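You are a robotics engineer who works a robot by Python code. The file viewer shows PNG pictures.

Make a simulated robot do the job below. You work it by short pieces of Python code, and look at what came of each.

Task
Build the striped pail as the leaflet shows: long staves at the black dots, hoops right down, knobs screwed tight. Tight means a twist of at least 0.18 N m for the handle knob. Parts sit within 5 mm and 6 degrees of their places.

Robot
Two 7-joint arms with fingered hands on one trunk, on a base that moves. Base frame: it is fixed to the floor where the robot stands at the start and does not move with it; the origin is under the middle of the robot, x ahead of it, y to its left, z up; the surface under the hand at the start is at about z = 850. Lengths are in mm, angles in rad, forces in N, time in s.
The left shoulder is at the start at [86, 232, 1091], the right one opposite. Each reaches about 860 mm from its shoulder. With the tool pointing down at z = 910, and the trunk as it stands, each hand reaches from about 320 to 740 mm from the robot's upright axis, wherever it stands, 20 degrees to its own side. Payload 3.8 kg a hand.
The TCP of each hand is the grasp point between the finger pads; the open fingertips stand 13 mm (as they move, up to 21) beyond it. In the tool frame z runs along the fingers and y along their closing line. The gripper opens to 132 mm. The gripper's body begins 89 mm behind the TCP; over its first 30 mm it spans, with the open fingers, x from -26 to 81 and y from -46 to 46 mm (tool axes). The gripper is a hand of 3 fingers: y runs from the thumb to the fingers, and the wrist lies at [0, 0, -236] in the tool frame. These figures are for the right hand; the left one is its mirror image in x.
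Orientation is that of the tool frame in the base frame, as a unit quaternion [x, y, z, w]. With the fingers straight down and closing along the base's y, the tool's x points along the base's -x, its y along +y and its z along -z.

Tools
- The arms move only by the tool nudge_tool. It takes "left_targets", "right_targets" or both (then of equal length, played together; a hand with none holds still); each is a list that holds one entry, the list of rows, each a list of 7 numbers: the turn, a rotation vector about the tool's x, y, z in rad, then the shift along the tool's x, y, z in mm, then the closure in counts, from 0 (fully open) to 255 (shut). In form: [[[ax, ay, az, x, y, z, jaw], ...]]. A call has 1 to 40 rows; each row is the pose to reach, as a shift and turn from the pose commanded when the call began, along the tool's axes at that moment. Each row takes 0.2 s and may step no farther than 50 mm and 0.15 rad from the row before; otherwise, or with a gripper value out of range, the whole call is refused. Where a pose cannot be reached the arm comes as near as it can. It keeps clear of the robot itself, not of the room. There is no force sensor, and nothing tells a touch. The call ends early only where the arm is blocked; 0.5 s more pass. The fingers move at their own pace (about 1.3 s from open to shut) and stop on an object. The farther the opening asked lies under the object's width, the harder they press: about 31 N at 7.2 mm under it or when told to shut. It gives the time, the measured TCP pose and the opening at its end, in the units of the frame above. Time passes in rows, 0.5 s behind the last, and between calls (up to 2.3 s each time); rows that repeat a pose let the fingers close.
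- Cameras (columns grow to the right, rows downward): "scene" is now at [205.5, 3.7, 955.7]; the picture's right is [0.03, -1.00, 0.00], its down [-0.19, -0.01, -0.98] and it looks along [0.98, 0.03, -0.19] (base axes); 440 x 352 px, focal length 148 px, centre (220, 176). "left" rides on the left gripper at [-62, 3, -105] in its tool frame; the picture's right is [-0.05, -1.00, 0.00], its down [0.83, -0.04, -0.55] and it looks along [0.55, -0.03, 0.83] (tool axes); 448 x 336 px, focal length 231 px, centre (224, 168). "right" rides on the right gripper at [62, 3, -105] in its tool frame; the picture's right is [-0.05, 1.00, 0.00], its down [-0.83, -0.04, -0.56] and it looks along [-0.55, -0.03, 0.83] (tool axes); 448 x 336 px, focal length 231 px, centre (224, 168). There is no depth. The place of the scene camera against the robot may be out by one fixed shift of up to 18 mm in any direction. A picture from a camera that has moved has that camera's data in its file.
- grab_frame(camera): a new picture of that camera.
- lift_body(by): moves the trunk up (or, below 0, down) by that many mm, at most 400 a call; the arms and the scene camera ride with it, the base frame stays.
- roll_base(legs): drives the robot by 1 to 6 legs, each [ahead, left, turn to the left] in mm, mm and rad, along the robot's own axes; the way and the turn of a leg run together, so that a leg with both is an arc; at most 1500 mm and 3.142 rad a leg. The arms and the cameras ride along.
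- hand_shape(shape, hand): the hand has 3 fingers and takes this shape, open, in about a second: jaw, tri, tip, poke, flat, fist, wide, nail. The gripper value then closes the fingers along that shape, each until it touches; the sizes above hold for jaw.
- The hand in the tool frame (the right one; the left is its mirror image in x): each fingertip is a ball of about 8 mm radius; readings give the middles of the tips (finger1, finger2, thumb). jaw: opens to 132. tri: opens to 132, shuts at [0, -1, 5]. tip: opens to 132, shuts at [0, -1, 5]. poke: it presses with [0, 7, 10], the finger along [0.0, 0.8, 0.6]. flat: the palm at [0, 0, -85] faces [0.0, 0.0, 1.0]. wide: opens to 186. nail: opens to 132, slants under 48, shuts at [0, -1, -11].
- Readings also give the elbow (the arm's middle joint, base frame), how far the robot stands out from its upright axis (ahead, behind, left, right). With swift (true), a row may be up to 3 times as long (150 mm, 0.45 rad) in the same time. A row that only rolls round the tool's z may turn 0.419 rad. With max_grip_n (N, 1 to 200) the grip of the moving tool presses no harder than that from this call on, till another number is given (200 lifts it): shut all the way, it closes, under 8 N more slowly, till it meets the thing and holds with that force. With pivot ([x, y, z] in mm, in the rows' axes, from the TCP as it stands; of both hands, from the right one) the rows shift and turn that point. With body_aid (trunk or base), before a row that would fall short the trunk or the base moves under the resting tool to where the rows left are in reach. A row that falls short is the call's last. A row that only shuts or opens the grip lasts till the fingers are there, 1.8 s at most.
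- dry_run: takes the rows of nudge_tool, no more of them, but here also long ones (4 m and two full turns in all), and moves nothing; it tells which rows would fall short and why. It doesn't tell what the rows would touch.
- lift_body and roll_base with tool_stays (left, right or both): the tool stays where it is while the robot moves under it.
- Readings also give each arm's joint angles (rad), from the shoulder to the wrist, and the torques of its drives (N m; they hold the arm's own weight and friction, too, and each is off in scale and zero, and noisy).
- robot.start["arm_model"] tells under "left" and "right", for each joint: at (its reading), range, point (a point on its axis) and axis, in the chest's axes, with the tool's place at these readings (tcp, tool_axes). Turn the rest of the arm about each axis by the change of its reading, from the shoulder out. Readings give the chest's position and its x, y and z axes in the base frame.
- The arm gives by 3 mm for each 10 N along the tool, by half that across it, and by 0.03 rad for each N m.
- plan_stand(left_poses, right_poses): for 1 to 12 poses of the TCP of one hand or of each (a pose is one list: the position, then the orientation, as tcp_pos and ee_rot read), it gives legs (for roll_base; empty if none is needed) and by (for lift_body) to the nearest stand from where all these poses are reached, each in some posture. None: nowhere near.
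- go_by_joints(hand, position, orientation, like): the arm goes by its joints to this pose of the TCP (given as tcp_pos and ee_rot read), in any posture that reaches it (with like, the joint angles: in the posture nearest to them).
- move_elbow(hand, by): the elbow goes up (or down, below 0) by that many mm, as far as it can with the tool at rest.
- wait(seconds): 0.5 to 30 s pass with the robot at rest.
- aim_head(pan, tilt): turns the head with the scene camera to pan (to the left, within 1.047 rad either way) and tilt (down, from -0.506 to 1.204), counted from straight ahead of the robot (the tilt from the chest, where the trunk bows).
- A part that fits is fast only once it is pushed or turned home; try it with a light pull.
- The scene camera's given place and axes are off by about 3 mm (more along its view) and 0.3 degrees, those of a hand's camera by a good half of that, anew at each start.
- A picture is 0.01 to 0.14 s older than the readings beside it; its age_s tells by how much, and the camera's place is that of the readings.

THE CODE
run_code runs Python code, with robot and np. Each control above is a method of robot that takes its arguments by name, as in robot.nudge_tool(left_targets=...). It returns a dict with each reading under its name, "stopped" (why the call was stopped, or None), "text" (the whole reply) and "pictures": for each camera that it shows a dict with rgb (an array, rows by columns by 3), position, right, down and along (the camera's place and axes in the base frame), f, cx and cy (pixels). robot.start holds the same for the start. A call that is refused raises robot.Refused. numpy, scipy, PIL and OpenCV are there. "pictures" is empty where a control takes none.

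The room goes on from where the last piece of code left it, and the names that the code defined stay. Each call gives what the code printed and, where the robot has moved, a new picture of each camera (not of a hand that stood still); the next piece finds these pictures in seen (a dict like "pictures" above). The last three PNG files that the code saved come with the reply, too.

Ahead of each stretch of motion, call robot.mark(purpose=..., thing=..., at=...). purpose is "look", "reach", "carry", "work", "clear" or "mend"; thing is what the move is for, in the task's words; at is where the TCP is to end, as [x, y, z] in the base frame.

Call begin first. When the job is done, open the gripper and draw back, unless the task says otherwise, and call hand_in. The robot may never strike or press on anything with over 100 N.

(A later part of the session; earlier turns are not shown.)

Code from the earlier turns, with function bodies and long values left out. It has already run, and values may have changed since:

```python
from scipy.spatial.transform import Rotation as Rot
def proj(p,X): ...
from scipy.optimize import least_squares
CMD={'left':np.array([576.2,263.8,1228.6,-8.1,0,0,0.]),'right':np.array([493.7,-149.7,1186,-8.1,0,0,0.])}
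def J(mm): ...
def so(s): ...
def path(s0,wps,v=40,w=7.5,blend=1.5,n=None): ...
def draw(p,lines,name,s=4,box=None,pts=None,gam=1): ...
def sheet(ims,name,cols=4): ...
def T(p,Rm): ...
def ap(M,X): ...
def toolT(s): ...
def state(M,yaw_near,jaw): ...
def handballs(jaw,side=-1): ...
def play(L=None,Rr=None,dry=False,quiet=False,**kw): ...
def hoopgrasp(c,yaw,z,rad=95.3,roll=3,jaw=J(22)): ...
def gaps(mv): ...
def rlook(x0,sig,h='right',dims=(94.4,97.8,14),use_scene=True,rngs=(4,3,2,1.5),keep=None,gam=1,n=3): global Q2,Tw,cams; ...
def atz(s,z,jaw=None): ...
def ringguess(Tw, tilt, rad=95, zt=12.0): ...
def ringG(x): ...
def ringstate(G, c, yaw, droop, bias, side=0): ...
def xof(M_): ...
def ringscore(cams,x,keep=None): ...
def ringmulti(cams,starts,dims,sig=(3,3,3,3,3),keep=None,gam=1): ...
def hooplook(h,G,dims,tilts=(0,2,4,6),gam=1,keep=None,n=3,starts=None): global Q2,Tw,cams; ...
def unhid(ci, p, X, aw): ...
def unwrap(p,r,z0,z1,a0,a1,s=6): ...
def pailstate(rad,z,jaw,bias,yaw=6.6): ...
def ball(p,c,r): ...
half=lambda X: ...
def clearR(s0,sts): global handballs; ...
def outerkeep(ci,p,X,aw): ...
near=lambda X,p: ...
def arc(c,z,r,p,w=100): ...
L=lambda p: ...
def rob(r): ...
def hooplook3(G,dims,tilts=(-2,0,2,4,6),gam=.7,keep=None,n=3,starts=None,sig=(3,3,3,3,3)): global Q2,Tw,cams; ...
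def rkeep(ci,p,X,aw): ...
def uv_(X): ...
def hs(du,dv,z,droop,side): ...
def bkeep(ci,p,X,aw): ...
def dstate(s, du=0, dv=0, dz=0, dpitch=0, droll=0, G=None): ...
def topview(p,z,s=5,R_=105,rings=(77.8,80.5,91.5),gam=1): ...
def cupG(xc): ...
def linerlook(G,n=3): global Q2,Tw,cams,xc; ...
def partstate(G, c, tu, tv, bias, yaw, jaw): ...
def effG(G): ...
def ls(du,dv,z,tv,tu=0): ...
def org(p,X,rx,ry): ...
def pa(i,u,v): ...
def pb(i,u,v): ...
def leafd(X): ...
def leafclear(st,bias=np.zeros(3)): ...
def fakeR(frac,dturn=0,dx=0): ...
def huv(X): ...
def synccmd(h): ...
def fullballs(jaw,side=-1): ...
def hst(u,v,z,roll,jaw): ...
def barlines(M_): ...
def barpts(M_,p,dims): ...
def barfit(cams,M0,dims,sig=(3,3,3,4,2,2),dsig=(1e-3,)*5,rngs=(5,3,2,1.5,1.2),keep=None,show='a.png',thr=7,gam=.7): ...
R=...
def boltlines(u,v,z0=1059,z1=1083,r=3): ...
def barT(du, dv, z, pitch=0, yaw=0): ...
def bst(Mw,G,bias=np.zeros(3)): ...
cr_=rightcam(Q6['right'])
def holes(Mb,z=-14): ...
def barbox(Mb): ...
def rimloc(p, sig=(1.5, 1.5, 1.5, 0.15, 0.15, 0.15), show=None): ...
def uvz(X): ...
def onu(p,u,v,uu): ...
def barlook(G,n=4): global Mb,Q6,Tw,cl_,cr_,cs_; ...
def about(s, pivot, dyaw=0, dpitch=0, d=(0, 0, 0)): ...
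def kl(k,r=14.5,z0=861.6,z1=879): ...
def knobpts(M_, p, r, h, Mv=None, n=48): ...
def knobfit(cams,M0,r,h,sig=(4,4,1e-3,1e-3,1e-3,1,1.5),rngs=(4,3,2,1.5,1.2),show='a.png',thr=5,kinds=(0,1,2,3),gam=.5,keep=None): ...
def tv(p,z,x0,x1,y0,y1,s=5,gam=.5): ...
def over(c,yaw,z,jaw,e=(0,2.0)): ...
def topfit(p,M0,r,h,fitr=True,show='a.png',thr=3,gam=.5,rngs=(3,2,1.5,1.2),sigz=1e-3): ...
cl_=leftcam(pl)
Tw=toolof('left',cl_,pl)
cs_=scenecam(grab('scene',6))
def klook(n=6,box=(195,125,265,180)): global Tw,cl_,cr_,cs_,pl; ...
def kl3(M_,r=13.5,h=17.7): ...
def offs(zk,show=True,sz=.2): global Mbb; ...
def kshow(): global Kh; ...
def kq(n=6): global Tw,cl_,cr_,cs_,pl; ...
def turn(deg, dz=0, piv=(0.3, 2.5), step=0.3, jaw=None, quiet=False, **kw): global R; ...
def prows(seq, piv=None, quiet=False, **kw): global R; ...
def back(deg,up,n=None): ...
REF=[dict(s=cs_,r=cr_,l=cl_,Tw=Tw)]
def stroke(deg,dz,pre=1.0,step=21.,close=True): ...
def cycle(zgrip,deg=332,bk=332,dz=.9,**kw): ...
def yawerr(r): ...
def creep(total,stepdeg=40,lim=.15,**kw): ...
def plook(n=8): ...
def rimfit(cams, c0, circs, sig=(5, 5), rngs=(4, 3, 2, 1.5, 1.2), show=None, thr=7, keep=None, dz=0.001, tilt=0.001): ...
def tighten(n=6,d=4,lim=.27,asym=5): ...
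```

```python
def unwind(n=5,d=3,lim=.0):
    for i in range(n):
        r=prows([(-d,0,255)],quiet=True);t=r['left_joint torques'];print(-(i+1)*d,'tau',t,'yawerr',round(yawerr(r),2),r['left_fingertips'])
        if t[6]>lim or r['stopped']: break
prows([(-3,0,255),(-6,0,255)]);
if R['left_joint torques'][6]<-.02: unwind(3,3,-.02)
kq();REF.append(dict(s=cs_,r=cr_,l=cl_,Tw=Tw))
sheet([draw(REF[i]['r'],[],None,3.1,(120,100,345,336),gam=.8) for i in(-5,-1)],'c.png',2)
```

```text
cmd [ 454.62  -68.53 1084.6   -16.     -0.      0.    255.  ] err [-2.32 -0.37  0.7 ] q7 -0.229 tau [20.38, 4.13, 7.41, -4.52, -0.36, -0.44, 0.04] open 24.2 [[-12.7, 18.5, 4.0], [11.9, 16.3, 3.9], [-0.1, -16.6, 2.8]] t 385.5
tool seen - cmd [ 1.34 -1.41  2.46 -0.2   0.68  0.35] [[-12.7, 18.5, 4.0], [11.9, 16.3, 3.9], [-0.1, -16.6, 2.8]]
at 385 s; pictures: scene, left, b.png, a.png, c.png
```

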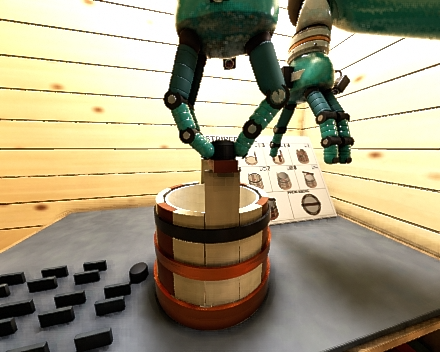

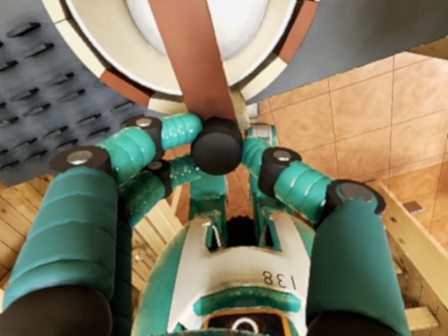

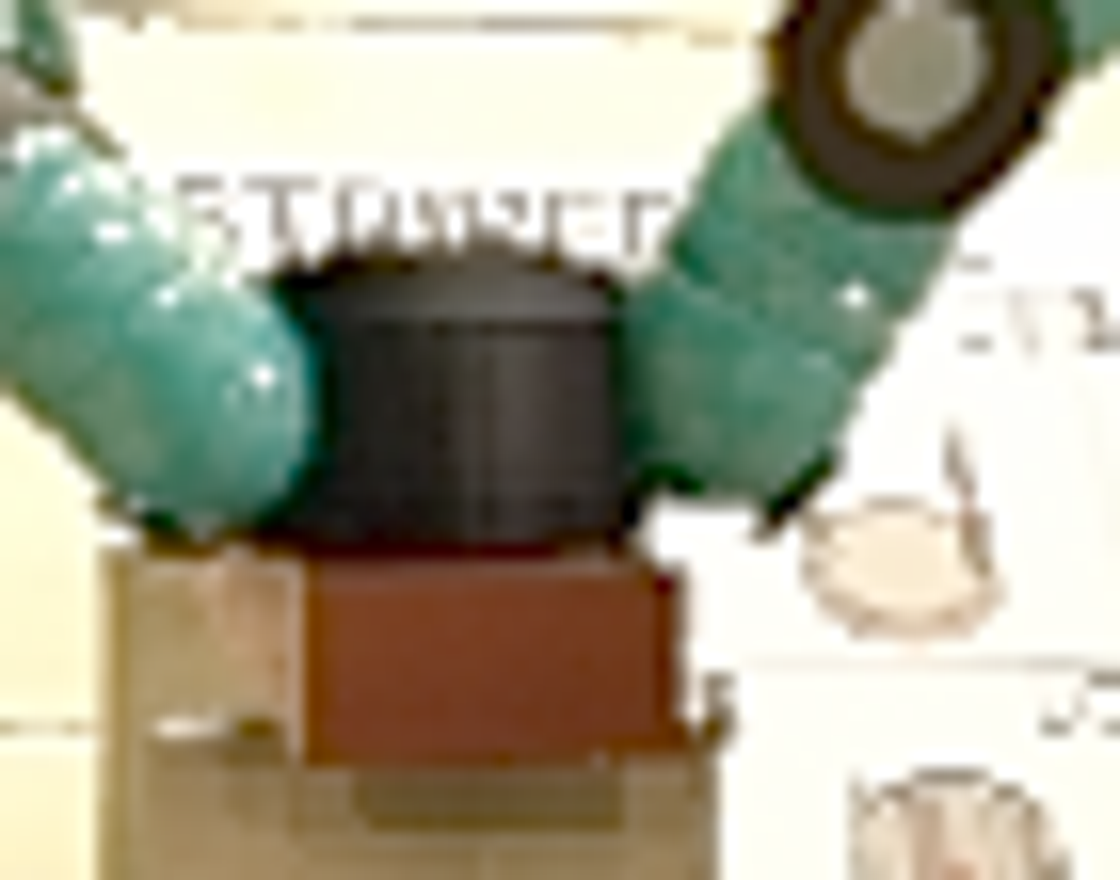

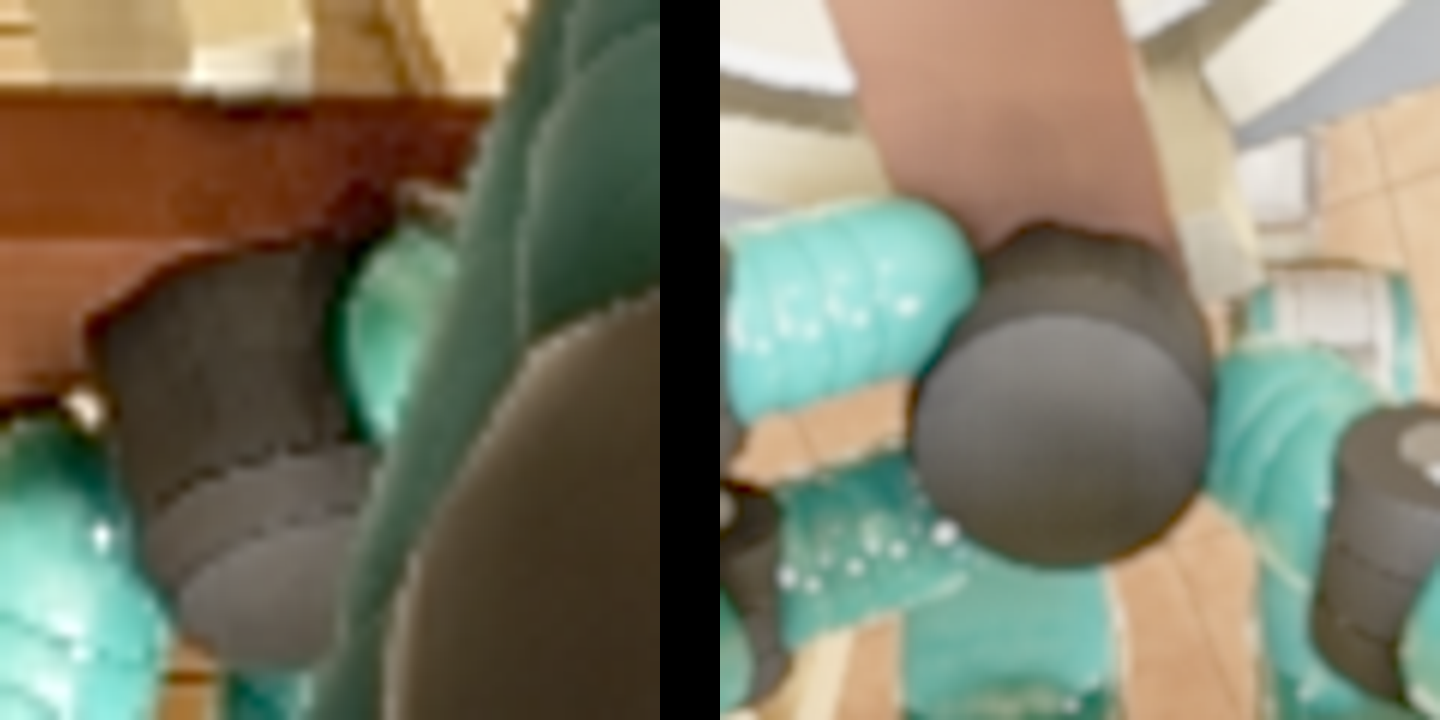

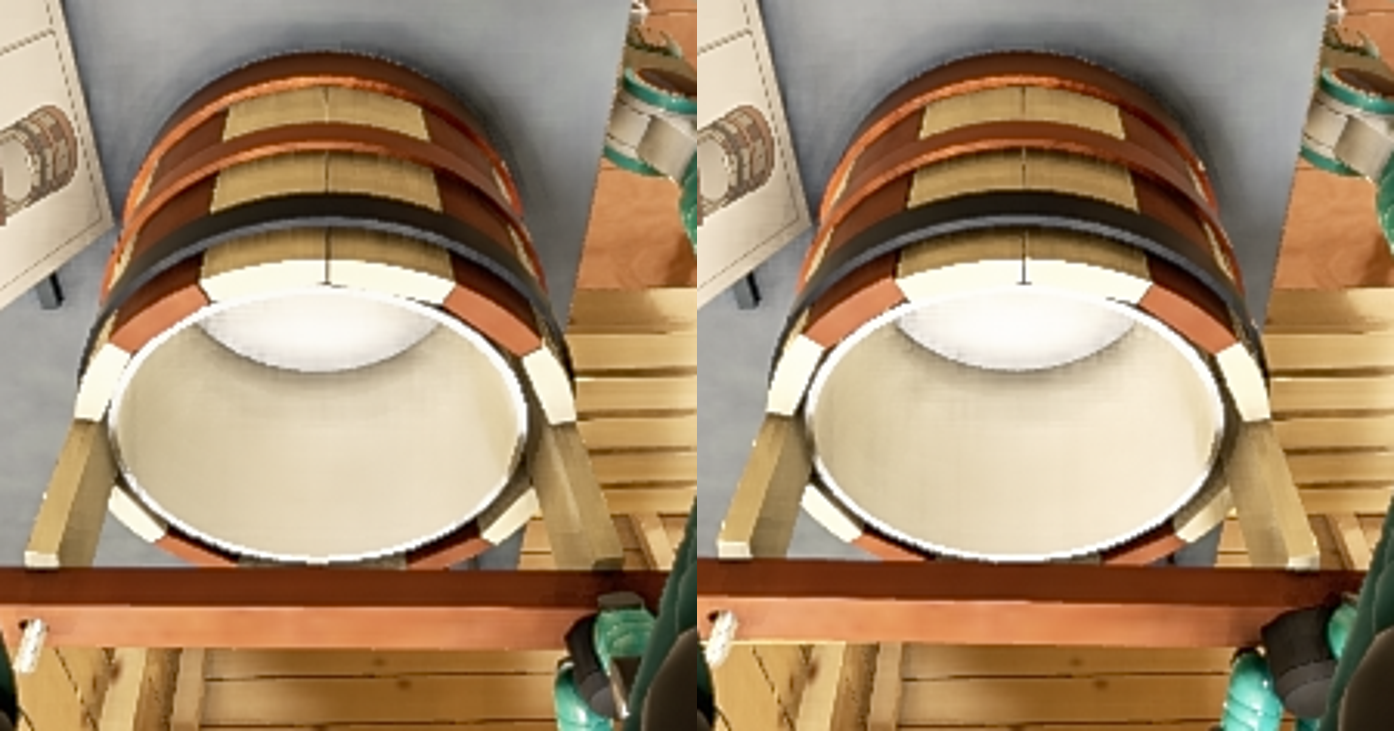

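```python
PC2=np.array([539.1,-60.3])
sheet([tv(REF[0]['l'],879.5,470,570,40,130,s=7),tv(REF[2]['l'],879.5,470,570,40,130,s=7)],'a.png',2)
K1,_=topfit(REF[2]['l'],T([534,69,861.6],np.eye(3)),12.9,17.9,show=None,fitr=False,rngs=(3,2,1.5))
def boxd(X,c,half,ang):
    q=np.abs(Rot.from_euler('z',-ang,degrees=True).apply(X-c))-half;return np.linalg.norm(np.maximum(q,0),axis=1)+np.minimum(q.max(1),0)
def cyld(X,c,r,z1):
    q=np.c_[np.linalg.norm(X[:,:2]-c,axis=1)-r,X[:,2]-z1];return np.linalg.norm(np.maximum(q,0),axis=1)+np.minimum(q.max(1),0)
PLATE=[np.array([502.,87,870]),np.array([2.5,16.5,10.]),4.]
def hb2(w):
    hb=handballs(J(w));out=[hb]
    for k in range(6): out.append((hb[3*k:3*k+3]+hb[3*k+3:3*k+6])/2)
    return np.vstack(out)
def kclear(s,kc,w):
    hb=hb2(w);X=ap(toolT(s),hb[:,:3]);r=hb[:,3]
    pail=np.minimum.reduce([cyld(X,PC2,100.7,893),cyld(X,PC2,98,945),cyld(X,PC2,96,996),cyld(X,PC2,91.5,1009)])
    return np.array([(boxd(X,*PLATE)-r).min(),(pail-r).min(),(cyld(X,kc,13.8,879.6)-r).min(),(X[:,2]-r-861.6).min()])
kc=K1[:2,3]
for yaw in(90,100,105,110,115,120,125):
    for pit in(0,-5,5):
        best=None
        for ey in np.arange(0,7,1.):
          for w in(30,32,34,36):
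            s=np.array([*kc,877.5,yaw,pit,0,0.]);s[:2]-=so(s).apply([0,ey,4])[:2];c=kclear(s,kc,w)
            if best is None or c[:3].min()>best[0]: best=(c[:3].min(),ey,w,c.round(1))
        s=np.array([*kc,877.5,yaw,pit,0,0.]);s[:2]-=so(s).apply([0,2.7,4])[:2]
        print(yaw,pit,best[1:],'closed',kclear(s,kc,21).round(1),'hand top at',ap(toolT(s),np.array([[0,0,-100.]]))[0,:2]-kc)
```

```text
top fit [530.87  68.58 861.6 ] r 12.9 60 mad 0.15
90 0 (np.float64(6.0), 30, array([-4.3,  5.9, -1. ,  2.9])) closed [-3.6  6.  -2.   2.9] hand top at [2.7 0. ]
90 -5 (np.float64(6.0), 30, array([-4.5, 10.8, -1.1,  1.9])) closed [-4.2 10.6 -2.   1.9] hand top at [2.7  9.06]
90 5 (np.float64(6.0), 30, array([-3.9, -4.4, -1.1,  1.9])) closed [-3.3 -4.3 -2.   1.9] hand top at [ 2.7  -9.06]
100 0 (np.float64(6.0), 30, array([-6.1,  5.3, -1. ,  2.9])) closed [-5.5  5.4 -2.   2.9] hand top at [2.66 0.47]
100 -5 (np.float64(6.0), 30, array([-6.6,  7.3, -1.1,  1.9])) closed [-5.9  7.3 -2.   1.9] hand top at [1.08 9.4 ]
100 5 (np.float64(6.0), 30, array([-5.3, -4.9, -1.1,  1.9])) closed [-4.8 -4.9 -2.   1.9] hand top at [ 4.23 -8.46]
105 0 (np.float64(6.0), 30, array([-6.6,  2.7, -1. ,  2.9])) closed [-6.1  2.8 -2.   2.9] hand top at [2.61 0.7 ]
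105 -5 (np.float64(6.0), 30, array([-7.4,  4.9, -1.1,  1.9])) closed [-6.7  4.9 -2.   1.9] hand top at [0.26 9.45]
105 5 (np.float64(6.0), 30, array([-5.7, -6.1, -1.1,  1.9])) closed [-5.3 -6.4 -2.   1.9] hand top at [ 4.95 -8.06]
110 0 (np.float64(6.0), 30, array([-6.9, -0.1, -1. ,  2.9])) closed [-6.5 -0.1 -2.   2.9] hand top at [2.54 0.92]
110 -5 (np.float64(6.0), 30, array([-7.9,  2.6, -1.1,  1.9])) closed [-7.3  2.6 -2.   1.9] hand top at [-0.56  9.44]
110 5 (np.float64(6.0), 30, array([-5.9, -7.9, -1.1,  1.9])) closed [-5.6 -8.1 -2.   1.9] hand top at [ 5.64 -7.59]
115 0 (np.float64(0.0), 36, array([-6. , -3.7,  4.2,  2.9])) closed [-6.7 -3.5 -2.   2.9] hand top at [2.45 1.14]
115 -5 (np.float64(0.0), 36, array([-5.9, -0.9,  4.2,  1.9])) closed [-7.7  0.4 -2.   1.9] hand top at [-1.38  9.36]
115 5 (np.float64(6.0), 30, array([ -5.6, -10.2,  -1.1,   1.9])) closed [ -5.6 -10.7  -2.    1.9] hand top at [ 6.28 -7.07]
120 0 (np.float64(6.0), 30, array([-5.5, -6.6, -1. ,  2.9])) closed [-5.6 -6.8 -2.   2.9] hand top at [2.34 1.35]
120 -5 (np.float64(0.0), 36, array([-3.4, -3.7,  4.2,  1.9])) closed [-6.6 -2.5 -2.   1.9] hand top at [-2.19  9.2 ]
120 5 (np.float64(6.0), 30, array([ -5.2, -12.1,  -1.1,   1.9])) closed [ -4.6 -13.1  -2.    1.9] hand top at [ 6.87 -6.5 ]
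125 0 (np.float64(6.0), 30, array([-4. , -9.6, -1. ,  2.9])) closed [-3.9 -9.9 -2.   2.9] hand top at [2.21 1.55]
125 -5 (np.float64(6.0), 30, array([-4.3, -5.5, -1.1,  1.9])) closed [-4.5 -5.7 -2.   1.9] hand top at [-2.99  8.97]
125 5 (np.float64(6.0), 30, array([ -3.7, -13.8,  -1.1,   1.9])) closed [ -3.6 -15.   -2.    1.9] hand top at [ 7.41 -5.88]
at 385 s; pictures: a.png
```

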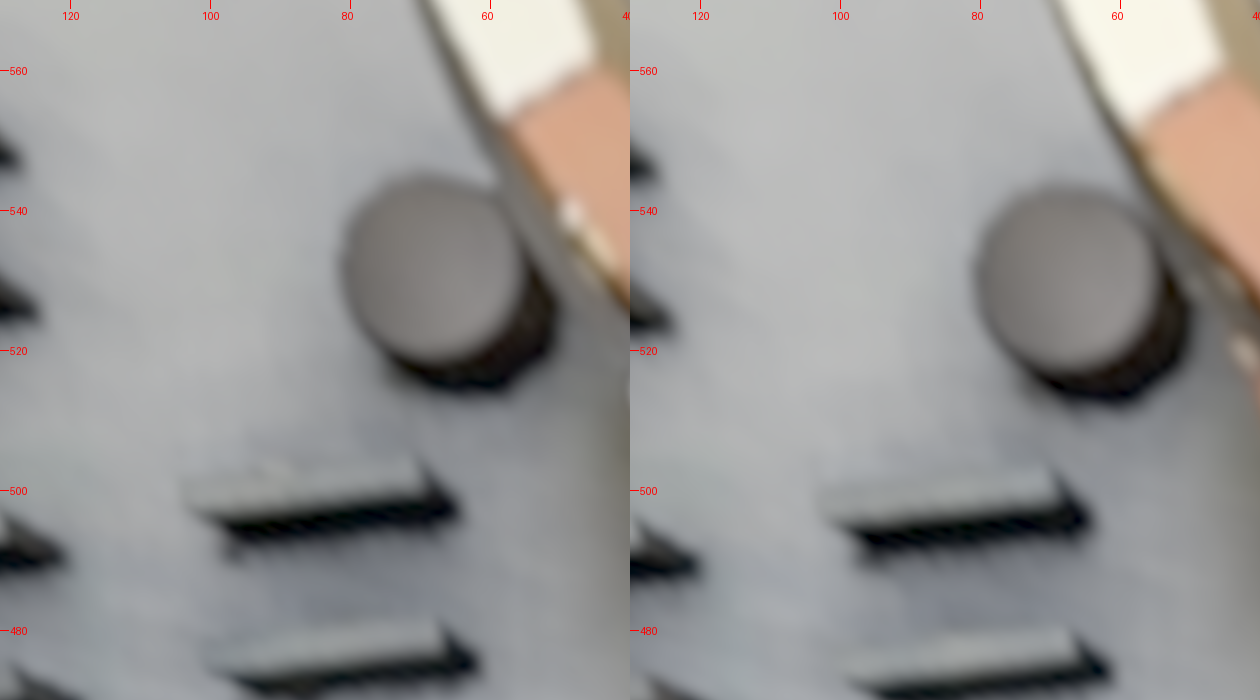

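```python
kc=np.array([531.3,68.5]);PLATE=[np.array([500.2,87,870]),np.array([2.6,16.3,10.]),4.5]
def kpose(c,yaw,pit,z,w,ey):
    s=np.array([*c,z,yaw,pit,0,J(w)]);s[:2]-=so(s).apply([0,ey,5])[:2];return s
cup=kpose(kc,83,-2,890,26,5.5);print(cup,kclear(cup,kc,26).round(1))
pre=atz(cup,912);pre[1]+=2
s0=CMD['left'].copy()
a=atz(s0,s0[2]+.5,J(30));b=atz(s0,s0[2]+2,J(42));c=atz(b,1122)
rows1=[a,b]+list(path(b,[c],v=20,blend=.5))
d=np.array([512,70,1118,60,-2,0,J(34)]);e=atz(pre,1030);e[1]+=12
rows2=path(c,[d,e,pre],v=32,w=8,blend=2.2)
for s in rows2: print(s.round(1),kclear(s,kc,132*(1-s[6]/255)).round(1))
robot.mark(purpose='clear',thing='handle knob',at=list(map(float,c[:3])))
play(rows1,quiet=True)
robot.mark(purpose='reach',thing='second handle knob',at=list(map(float,pre[:3])))
play(rows2)
klook(8);REF.append(dict(s=cs_,r=cr_,l=cl_,Tw=Tw))
K1,_=topfit(cl_,T([*kc,861.6],np.eye(3)),12.9,17.9,show=None,fitr=False,sigz=2,rngs=(5,3,2,1.5));print('in tool',(np.linalg.inv(Tw)@K1)[:3,3])
tv(cl_,879.7,480,570,30,120,s=9).save('a.png');draw(cs_,[],'b.png',6,(60,130,300,336),gam=.6)
```

```text
[536.78  68.   890.    83.    -2.     0.   204.77] [ 6.5  8.9 -0.4 15. ]
[ 456.   -65.3 1121.9  -14.2   -0.     0.   174.2] [254.6  99.9 253.  247.3]
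[ 459.7  -56.2 1121.6   -9.2   -0.2    0.   175.2] [250.   99.6 248.8 247. ]
[ 465.4  -42.5 1121.2   -1.7   -0.4    0.   176.8] [243.9  99.2 243.3 246.6]
[ 471.2  -28.4 1120.8    6.    -0.6    0.   178.3] [238.6  98.7 238.6 246.1]
[ 477.   -14.4 1120.4   13.7   -0.8    0.   179.9] [234.3  98.3 234.9 245.7]
[ 482.9   -0.4 1120.    21.4   -1.     0.   181.5] [230.9  98.  232.  245.2]
[ 488.7   13.7 1119.6   29.1   -1.2    0.   183. ] [228.4  97.6 229.9 244.8]
[ 494.5   27.7 1119.2   36.8   -1.4    0.   184.6] [226.6  97.2 228.4 244.3]
[ 500.3   41.7 1118.8   44.5   -1.6    0.   186.2] [225.6  96.8 227.4 243.9]
[ 506.1   55.7 1118.2   52.2   -1.8    0.   187.8] [224.9  96.7 226.1 243.2]
[ 512.6   66.9 1109.5   59.9   -1.9    0.   190.3] [216.1  90.3 216.9 234.5]
[ 520.2   73.9 1088.7   67.6   -2.     0.   194.4] [195.3  73.9 196.1 213.7]
[ 528.4   77.9 1059.6   75.2   -2.     0.   199.5] [166.4  53.5 167.1 184.6]
[ 534.3   79.9 1029.8   80.7   -2.     0.   203.2] [137.   38.  137.7 154.8]
[536.7  78.8 999.6  82.9  -2.    0.  204.7] [107.1  28.  107.4 124.5]
[536.8  75.8 968.9  83.   -2.    0.  204.8] [76.8 25.  76.7 93.9]
[536.8  72.8 939.   83.   -2.    0.  204.8] [47.5 20.  46.8 64. ]
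[536.8  70.7 919.1  83.   -2.    0.  204.8] [28.6 18.  27.  44.1]
[536.8  70.  912.   83.   -2.    0.  204.8] [22.2 17.3 19.9 37. ]
left cmd [536.78  70.   912.    83.    -2.     0.   204.77] err [-1.58 -2.3  -0.7 ] rot(deg) [-0.12 -0.12 -0.05] open 25.4 elbow [425.0, 338.4, 1242.1]
    q [1.681, 1.009, -1.63, 1.826, -1.464, 1.199, 1.147] tau [21.59, 3.93, 6.89, -2.33, -0.07, -0.08, 0.07]
right cmd [ 552. -218. 1075.   97.    0.    0.    0.] err [ 0.8 -0.7 -0.2] rot(deg) [0.16 0.01 0.22] open 131.0 elbow [355.1, -409.1, 1190.3]
    q [1.517, 0.717, -0.785, 1.463, 1.468, -1.995, -2.393] tau [13.0, 3.26, 7.04, 1.19, 0.18, -0.02, -0.08]
t 391.4 stopped None
tool seen - cmd [ 0.84 -0.46  1.56 -0.21 -0.08 -0.06] [[-11.3, 21.4, 5.6], [11.7, 21.3, 6.4], [-0.2, -21.3, 4.6]]
top fit [533.13  67.93 859.67] r 12.9 42 mad 0.14
in tool [ 0.2   4.3  53.93]
at 391 s; pictures: scene, left, a.png, b.png
```

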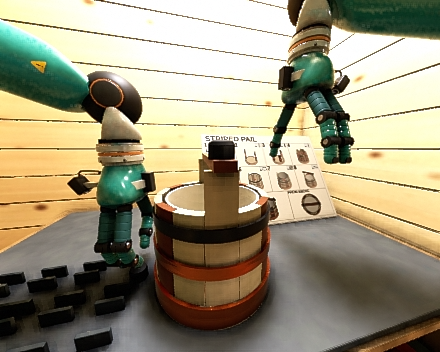

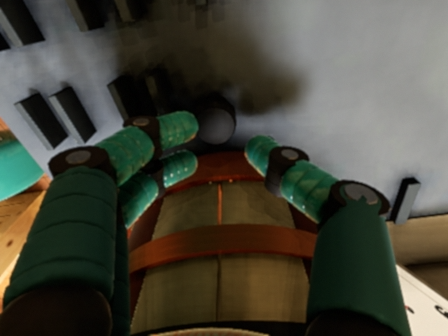

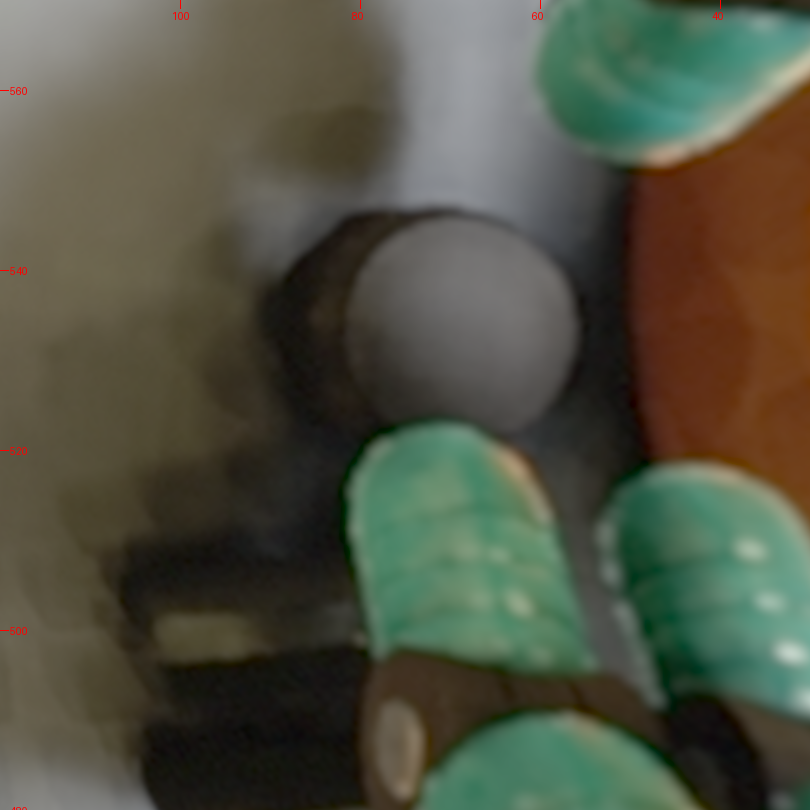

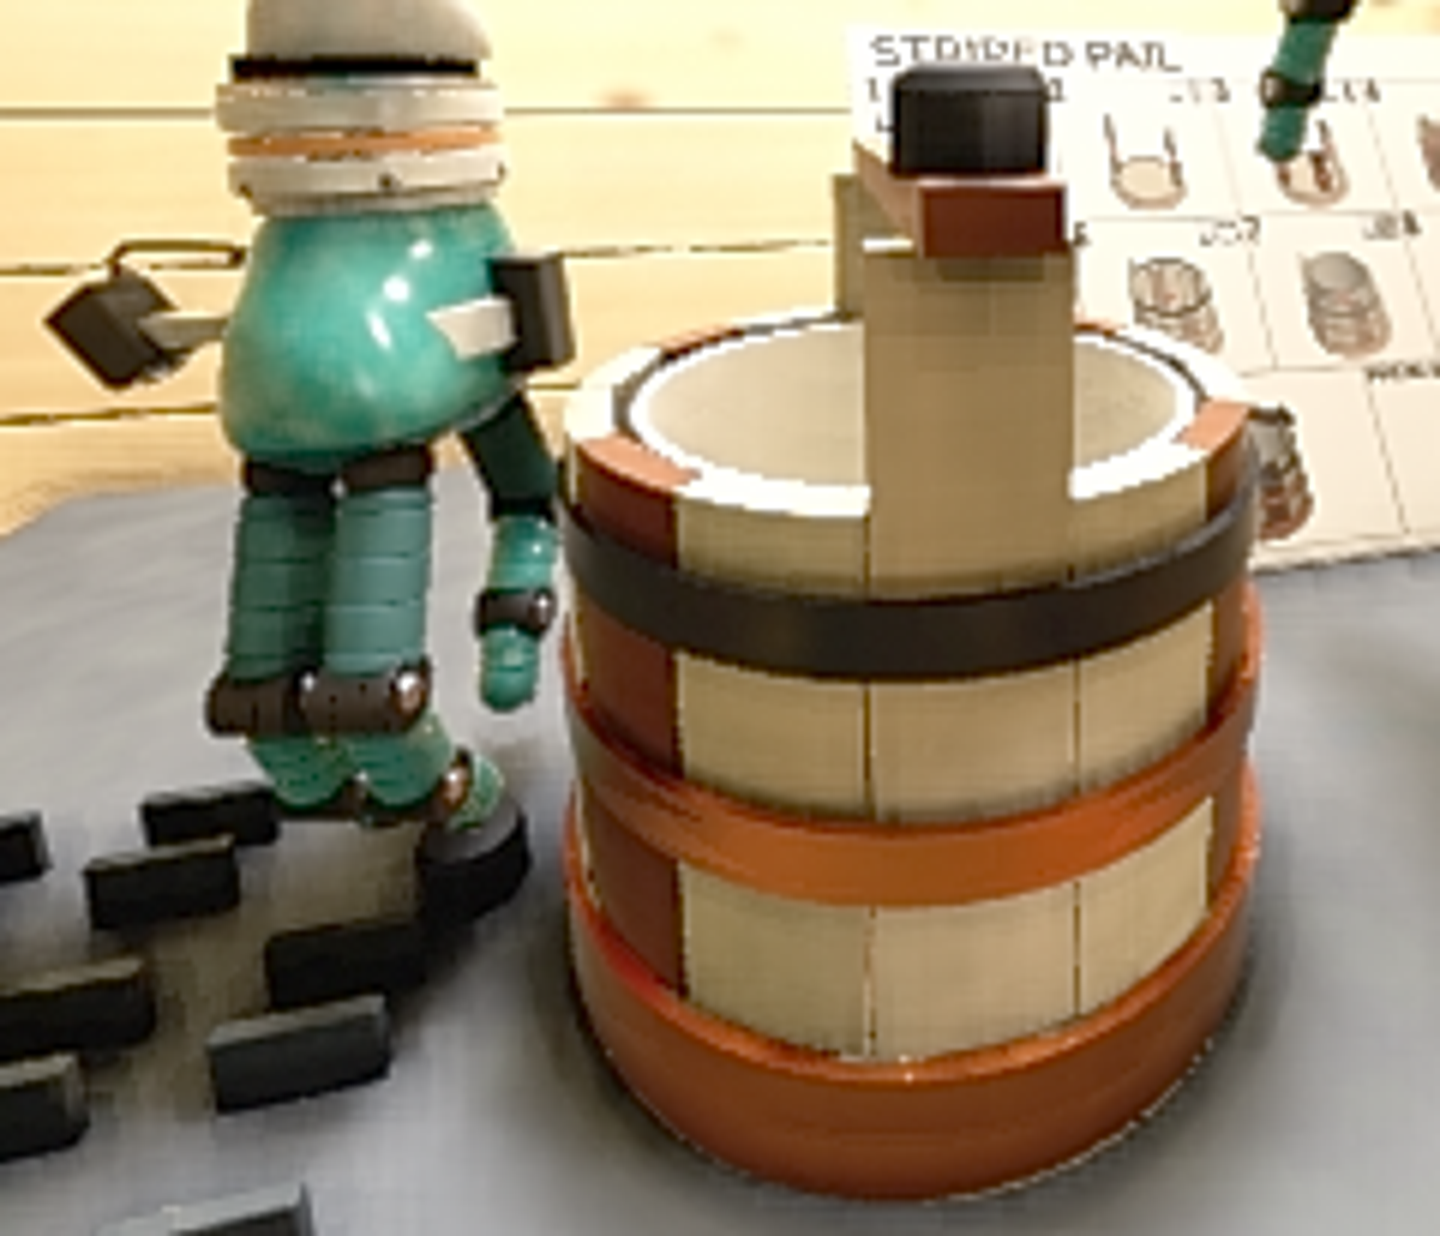

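```python
def boxl(M_,lo,hi):
    c=np.array([[x,y,z] for x in(lo[0],hi[0]) for y in(lo[1],hi[1]) for z in(lo[2],hi[2])],float)
    return [ap(M_,c[[i,j]]) for i in range(8) for j in range(i) if bin(i^j).count('1')==1]
for i,q in enumerate(REF): print(i,state(q['Tw'],0,0)[:4].round(0))
ims=[]
for i in(len(REF)-1,len(REF)-2,5,2):
    q=REF[i];uv=proj(q['s'],ap(q['Tw'],np.array([[0,0,-130.]])))[0];bx=(uv[0]-60,max(uv[1]-40,0),uv[0]+70,max(uv[1]-40,0)+90)
    ims.append(draw(q['s'],boxl(q['Tw'],(28,-10,-150),(45,10,-120)),None,5.4,bx,gam=.7))
sheet(ims,'a.png',2)
q=REF[-1];draw(q['s'],[],'b.png',16,(115,155,180,210),gam=.7)
```

```text
0 [ 453.  -73. 1092.  163.]
1 [ 452.  -73. 1089. -169.]
2 [ 452.  -72. 1090.  163.]
3 [ 450.  -77. 1092.   43.]
4 [ 454.  -77. 1092.   43.]
5 [ 448.  -86. 1088.   43.]
6 [ 457.  -68. 1088.   14.]
7 [ 456.  -69. 1087.   -5.]
8 [ 455.  -68. 1087.  -13.]
9 [ 455.  -69. 1087.  -22.]
10 [ 456.  -70. 1087.  -16.]
11 [538.  70. 914.  83.]
at 391 s; pictures: a.png, b.png
```

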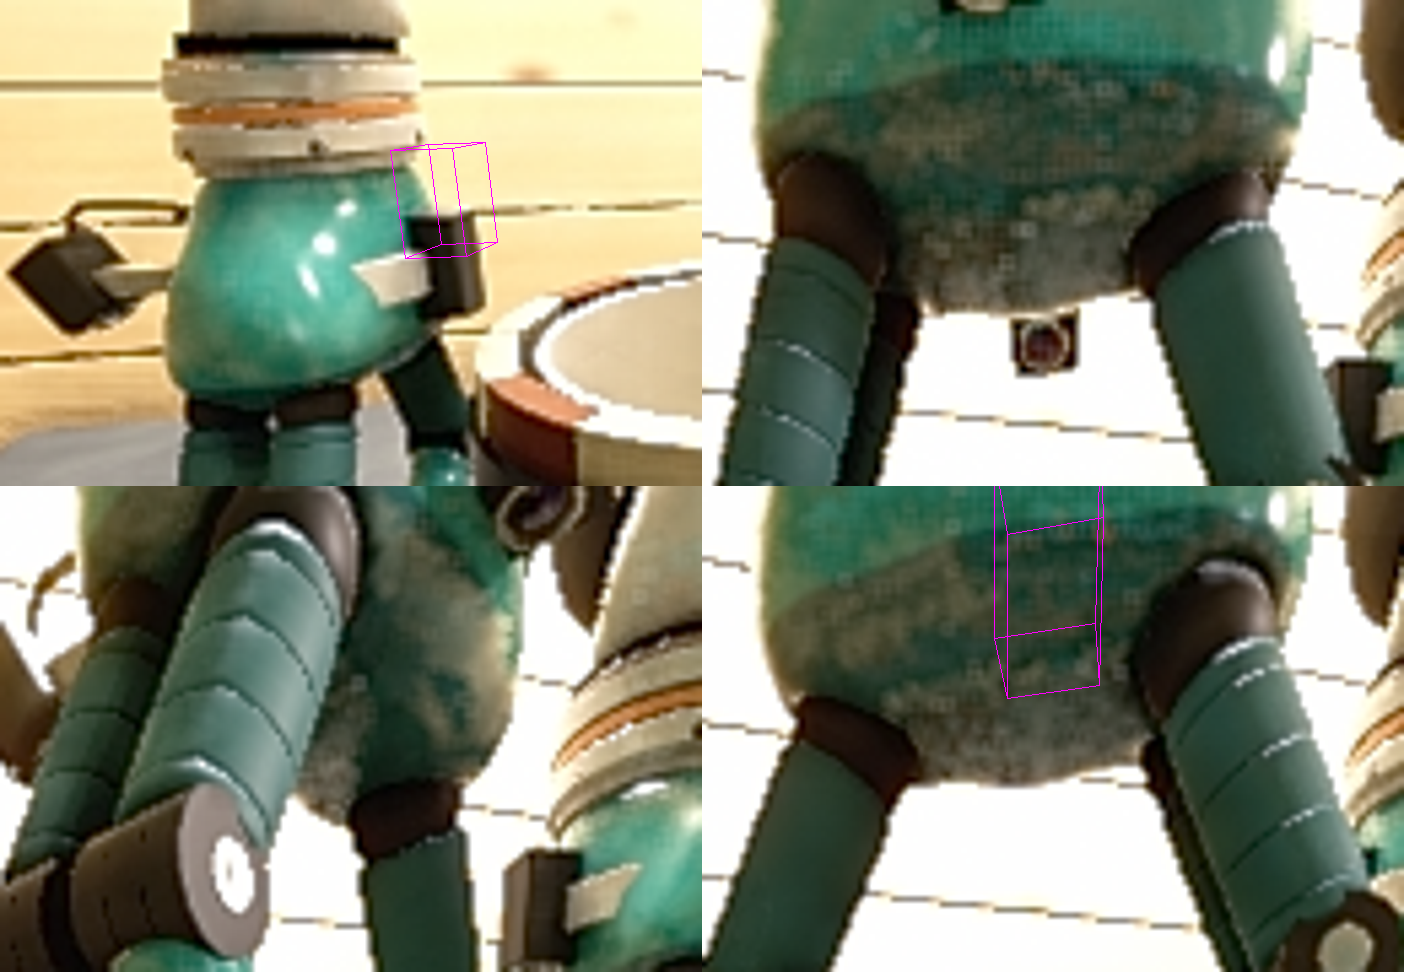

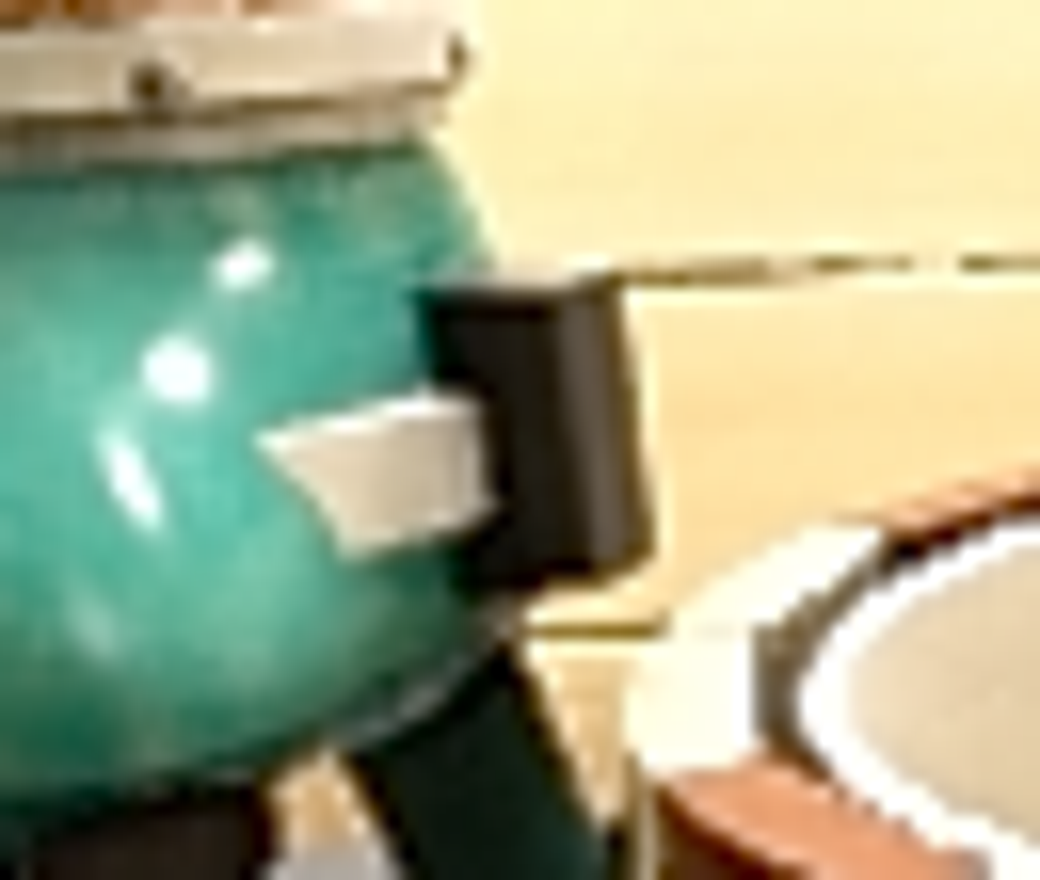

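```python
def bxof(i):
    q=REF[i];uv=proj(q['s'],ap(q['Tw'],np.array([[0,0,-130.]])))[0];return np.array([int(uv[0]-60),int(max(uv[1]-40,0))])
obs=[(11,np.array([149.5,190.9])),(5,bxof(5)+np.array([537,24])/5.4),(10,bxof(10)+np.array([288,-6])/5.4)]
s_=least_squares(lambda x:np.concatenate([proj(REF[i]['s'],ap(REF[i]['Tw'],x[None]))[0]-uv for i,uv in obs]),np.array([35,0,-110.]));print(s_.x,s_.fun)
c=s_.x;lo=c+[-7,-9,-26];hi=c+[7,9,0]
ims=[]
for i in(11,10,5,6):
    q=REF[i];uv=proj(q['s'],ap(q['Tw'],c[None]))[0];ims.append(draw(q['s'],boxl(q['Tw'],lo,hi),None,9,(uv[0]-35,max(uv[1]-40,0),uv[0]+35,max(uv[1]-40,0)+60),gam=.6))
sheet(ims,'a.png',2)
BOXP=np.array([[x,y,z] for x in(lo[0],hi[0]) for y in np.linspace(lo[1],hi[1],3) for z in np.linspace(lo[2],hi[2],6)])
def boxclear(s):
    X=ap(toolT(s),BOXP);return np.minimum.reduce([cyld(X,PC2,96,996),cyld(X,PC2,91.5,1009)]).min()
for nm,s in(('now',CMD['left']),('cup',cup)): print(nm,boxclear(s))
for pit in(0,-2,-4,-6):
    print(pit,'cup',round(boxclear(kpose(kc,83,pit,890,26,5.5)),1),[round(boxclear(kpose(kc+d,83,pit,877.5,26,2.7)),1) for d in([16,9],[18,14],[22,20])])
```

```text
[  34.16    0.66 -100.72] [ 0.3   0.45 -0.53  0.47 -0.28 -0.65]
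now 5.113861941881538
cup -3.9066744904356483
0 cup -5.3 [np.float64(0.6), np.float64(5.9), np.float64(12.3)]
-2 cup -3.9 [np.float64(4.4), np.float64(9.6), np.float64(16.0)]
-4 cup -2.3 [np.float64(8.1), np.float64(13.4), np.float64(19.8)]
-6 cup 1.5 [np.float64(11.9), np.float64(17.2), np.float64(23.6)]
at 391 s; pictures: a.png
```

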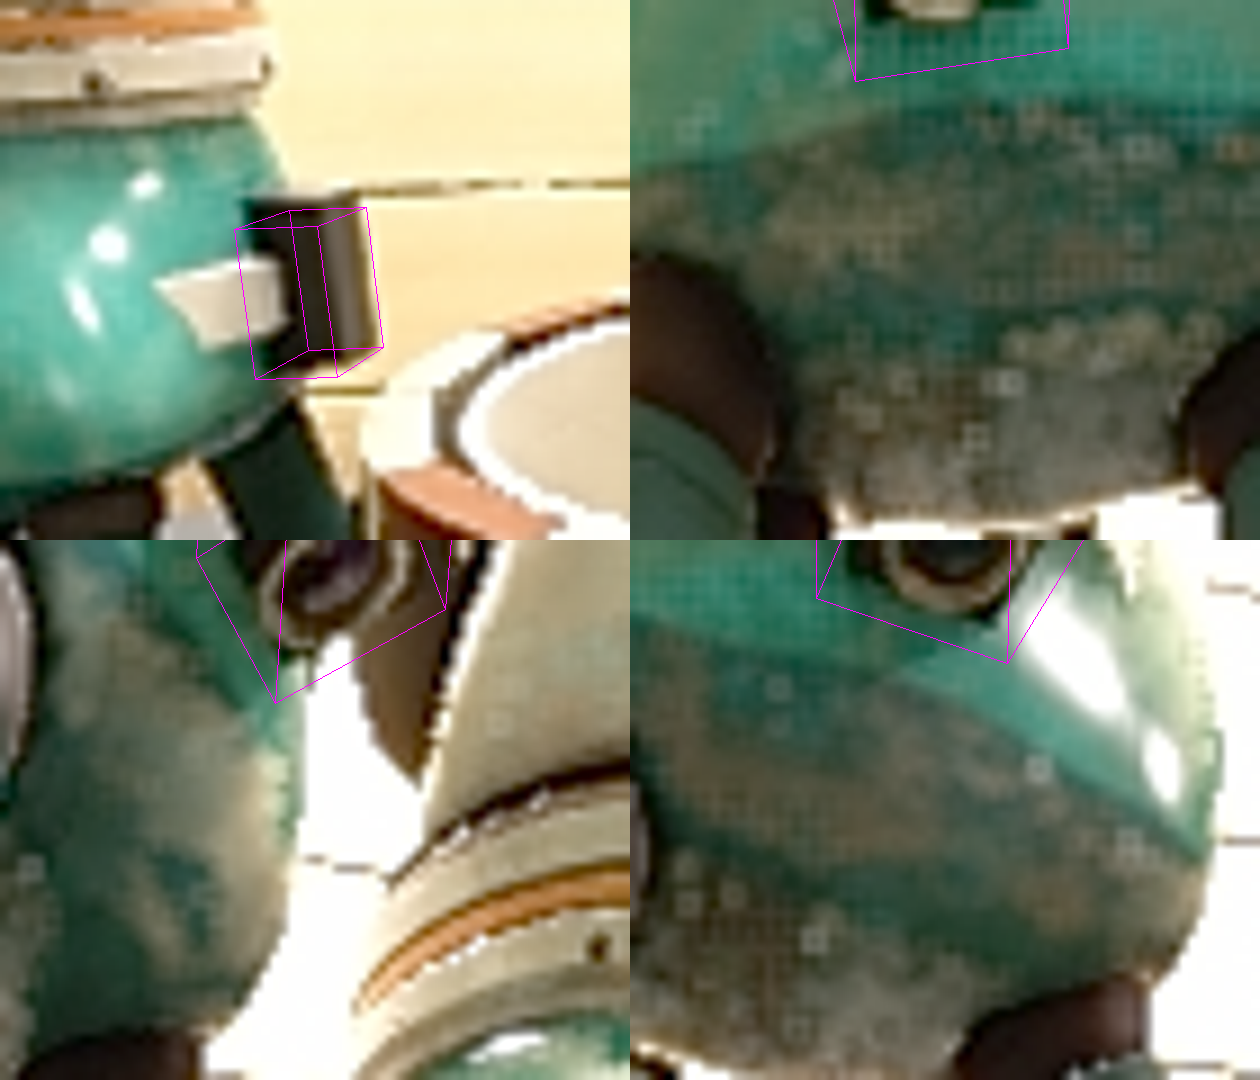

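```python
kc=np.array([532.4,69.0])
def kpose2(c,yaw,pit,z,w,e,zt=5):
    s=np.array([*c,z,yaw,pit,0,J(w)]);s[:2]-=so(s).apply([e[0],e[1],zt])[:2];return s
cup=kpose2(kc,83,-7,887.5,26,(2.0,5.0),6);mid=atz(cup,903);mid[1]+=1.5
rows=path(CMD['left'],[mid,cup],v=7,w=2.5,blend=1)
for s in rows: print(s.round(1),kclear(s,kc,26).round(1),boxclear(s).round(1))
robot.mark(purpose='reach',thing='second handle knob',at=list(map(float,cup[:3])))
play(rows)
klook(8)
K1,_=topfit(cl_,T([533.2,69,861.6],np.eye(3)),12.85,17.9,show='a.png',fitr=False,sigz=2,rngs=(4,3,2,1.5));print('top in tool',ap(np.linalg.inv(Tw)@K1,np.array([[0,0,17.9]])))
draw(cs_,[],'b.png',9,(70,160,190,300),gam=.55)
```

```text
[537.   70.5 910.3  83.   -3.    0.  204.8] [20.6 17.7 18.3 35.1] 4.8
[537.3  71.6 906.4  83.   -5.1   0.  204.8] [17.3 17.6 14.3 30.8] 7.8
[537.7  72.4 902.   83.   -6.8   0.  204.8] [13.9 17.  10.1 26. ] 11.5
[537.7  71.9 896.2  83.   -7.    0.  204.8] [10.1 15.9  5.  20.1] 8.6
[537.7  71.3 890.2  83.   -7.    0.  204.8] [ 6.9 15.4  0.6 14.1] 6.3
[537.7  71.1 887.5  83.   -7.    0.  204.8] [ 5.7 15.1 -1.4 11.5] 6.1
left cmd [537.69  71.09 887.5   83.    -7.     0.   204.77] err [-0.89 -0.59  1.1 ] rot(deg) [-0.   -0.26  0.11] open 25.3 elbow [421.9, 349.3, 1227.0]
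    q [1.604, 1.038, -1.618, 1.822, -1.478, 1.101, 1.096] tau [20.29, 3.25, 6.82, -2.73, -0.02, -0.26, 0.03]
right cmd [ 552. -218. 1075.   97.    0.    0.    0.] err [ 0.7 -0.7  0. ] rot(deg) [0.16 0.01 0.22] open 131.0 elbow [357.2, -410.8, 1190.3]
    q [1.517, 0.717, -0.785, 1.463, 1.468, -1.995, -2.393] tau [12.83, 3.74, 6.49, 1.27, 0.2, 0.04, -0.1]
t 393.0 stopped None
tool seen - cmd [-0.26 -2.52  1.49 -0.15  0.12 -0.21] [[-11.3, 21.4, 5.6], [11.7, 21.3, 6.4], [-0.2, -21.3, 4.6]]
top fit [533.04  65.79 860.87] r 12.85 43 mad 0.14
top in tool [[ 2.05  4.05 10.52]]
at 393 s; pictures: scene, left, a.png, b.png
```

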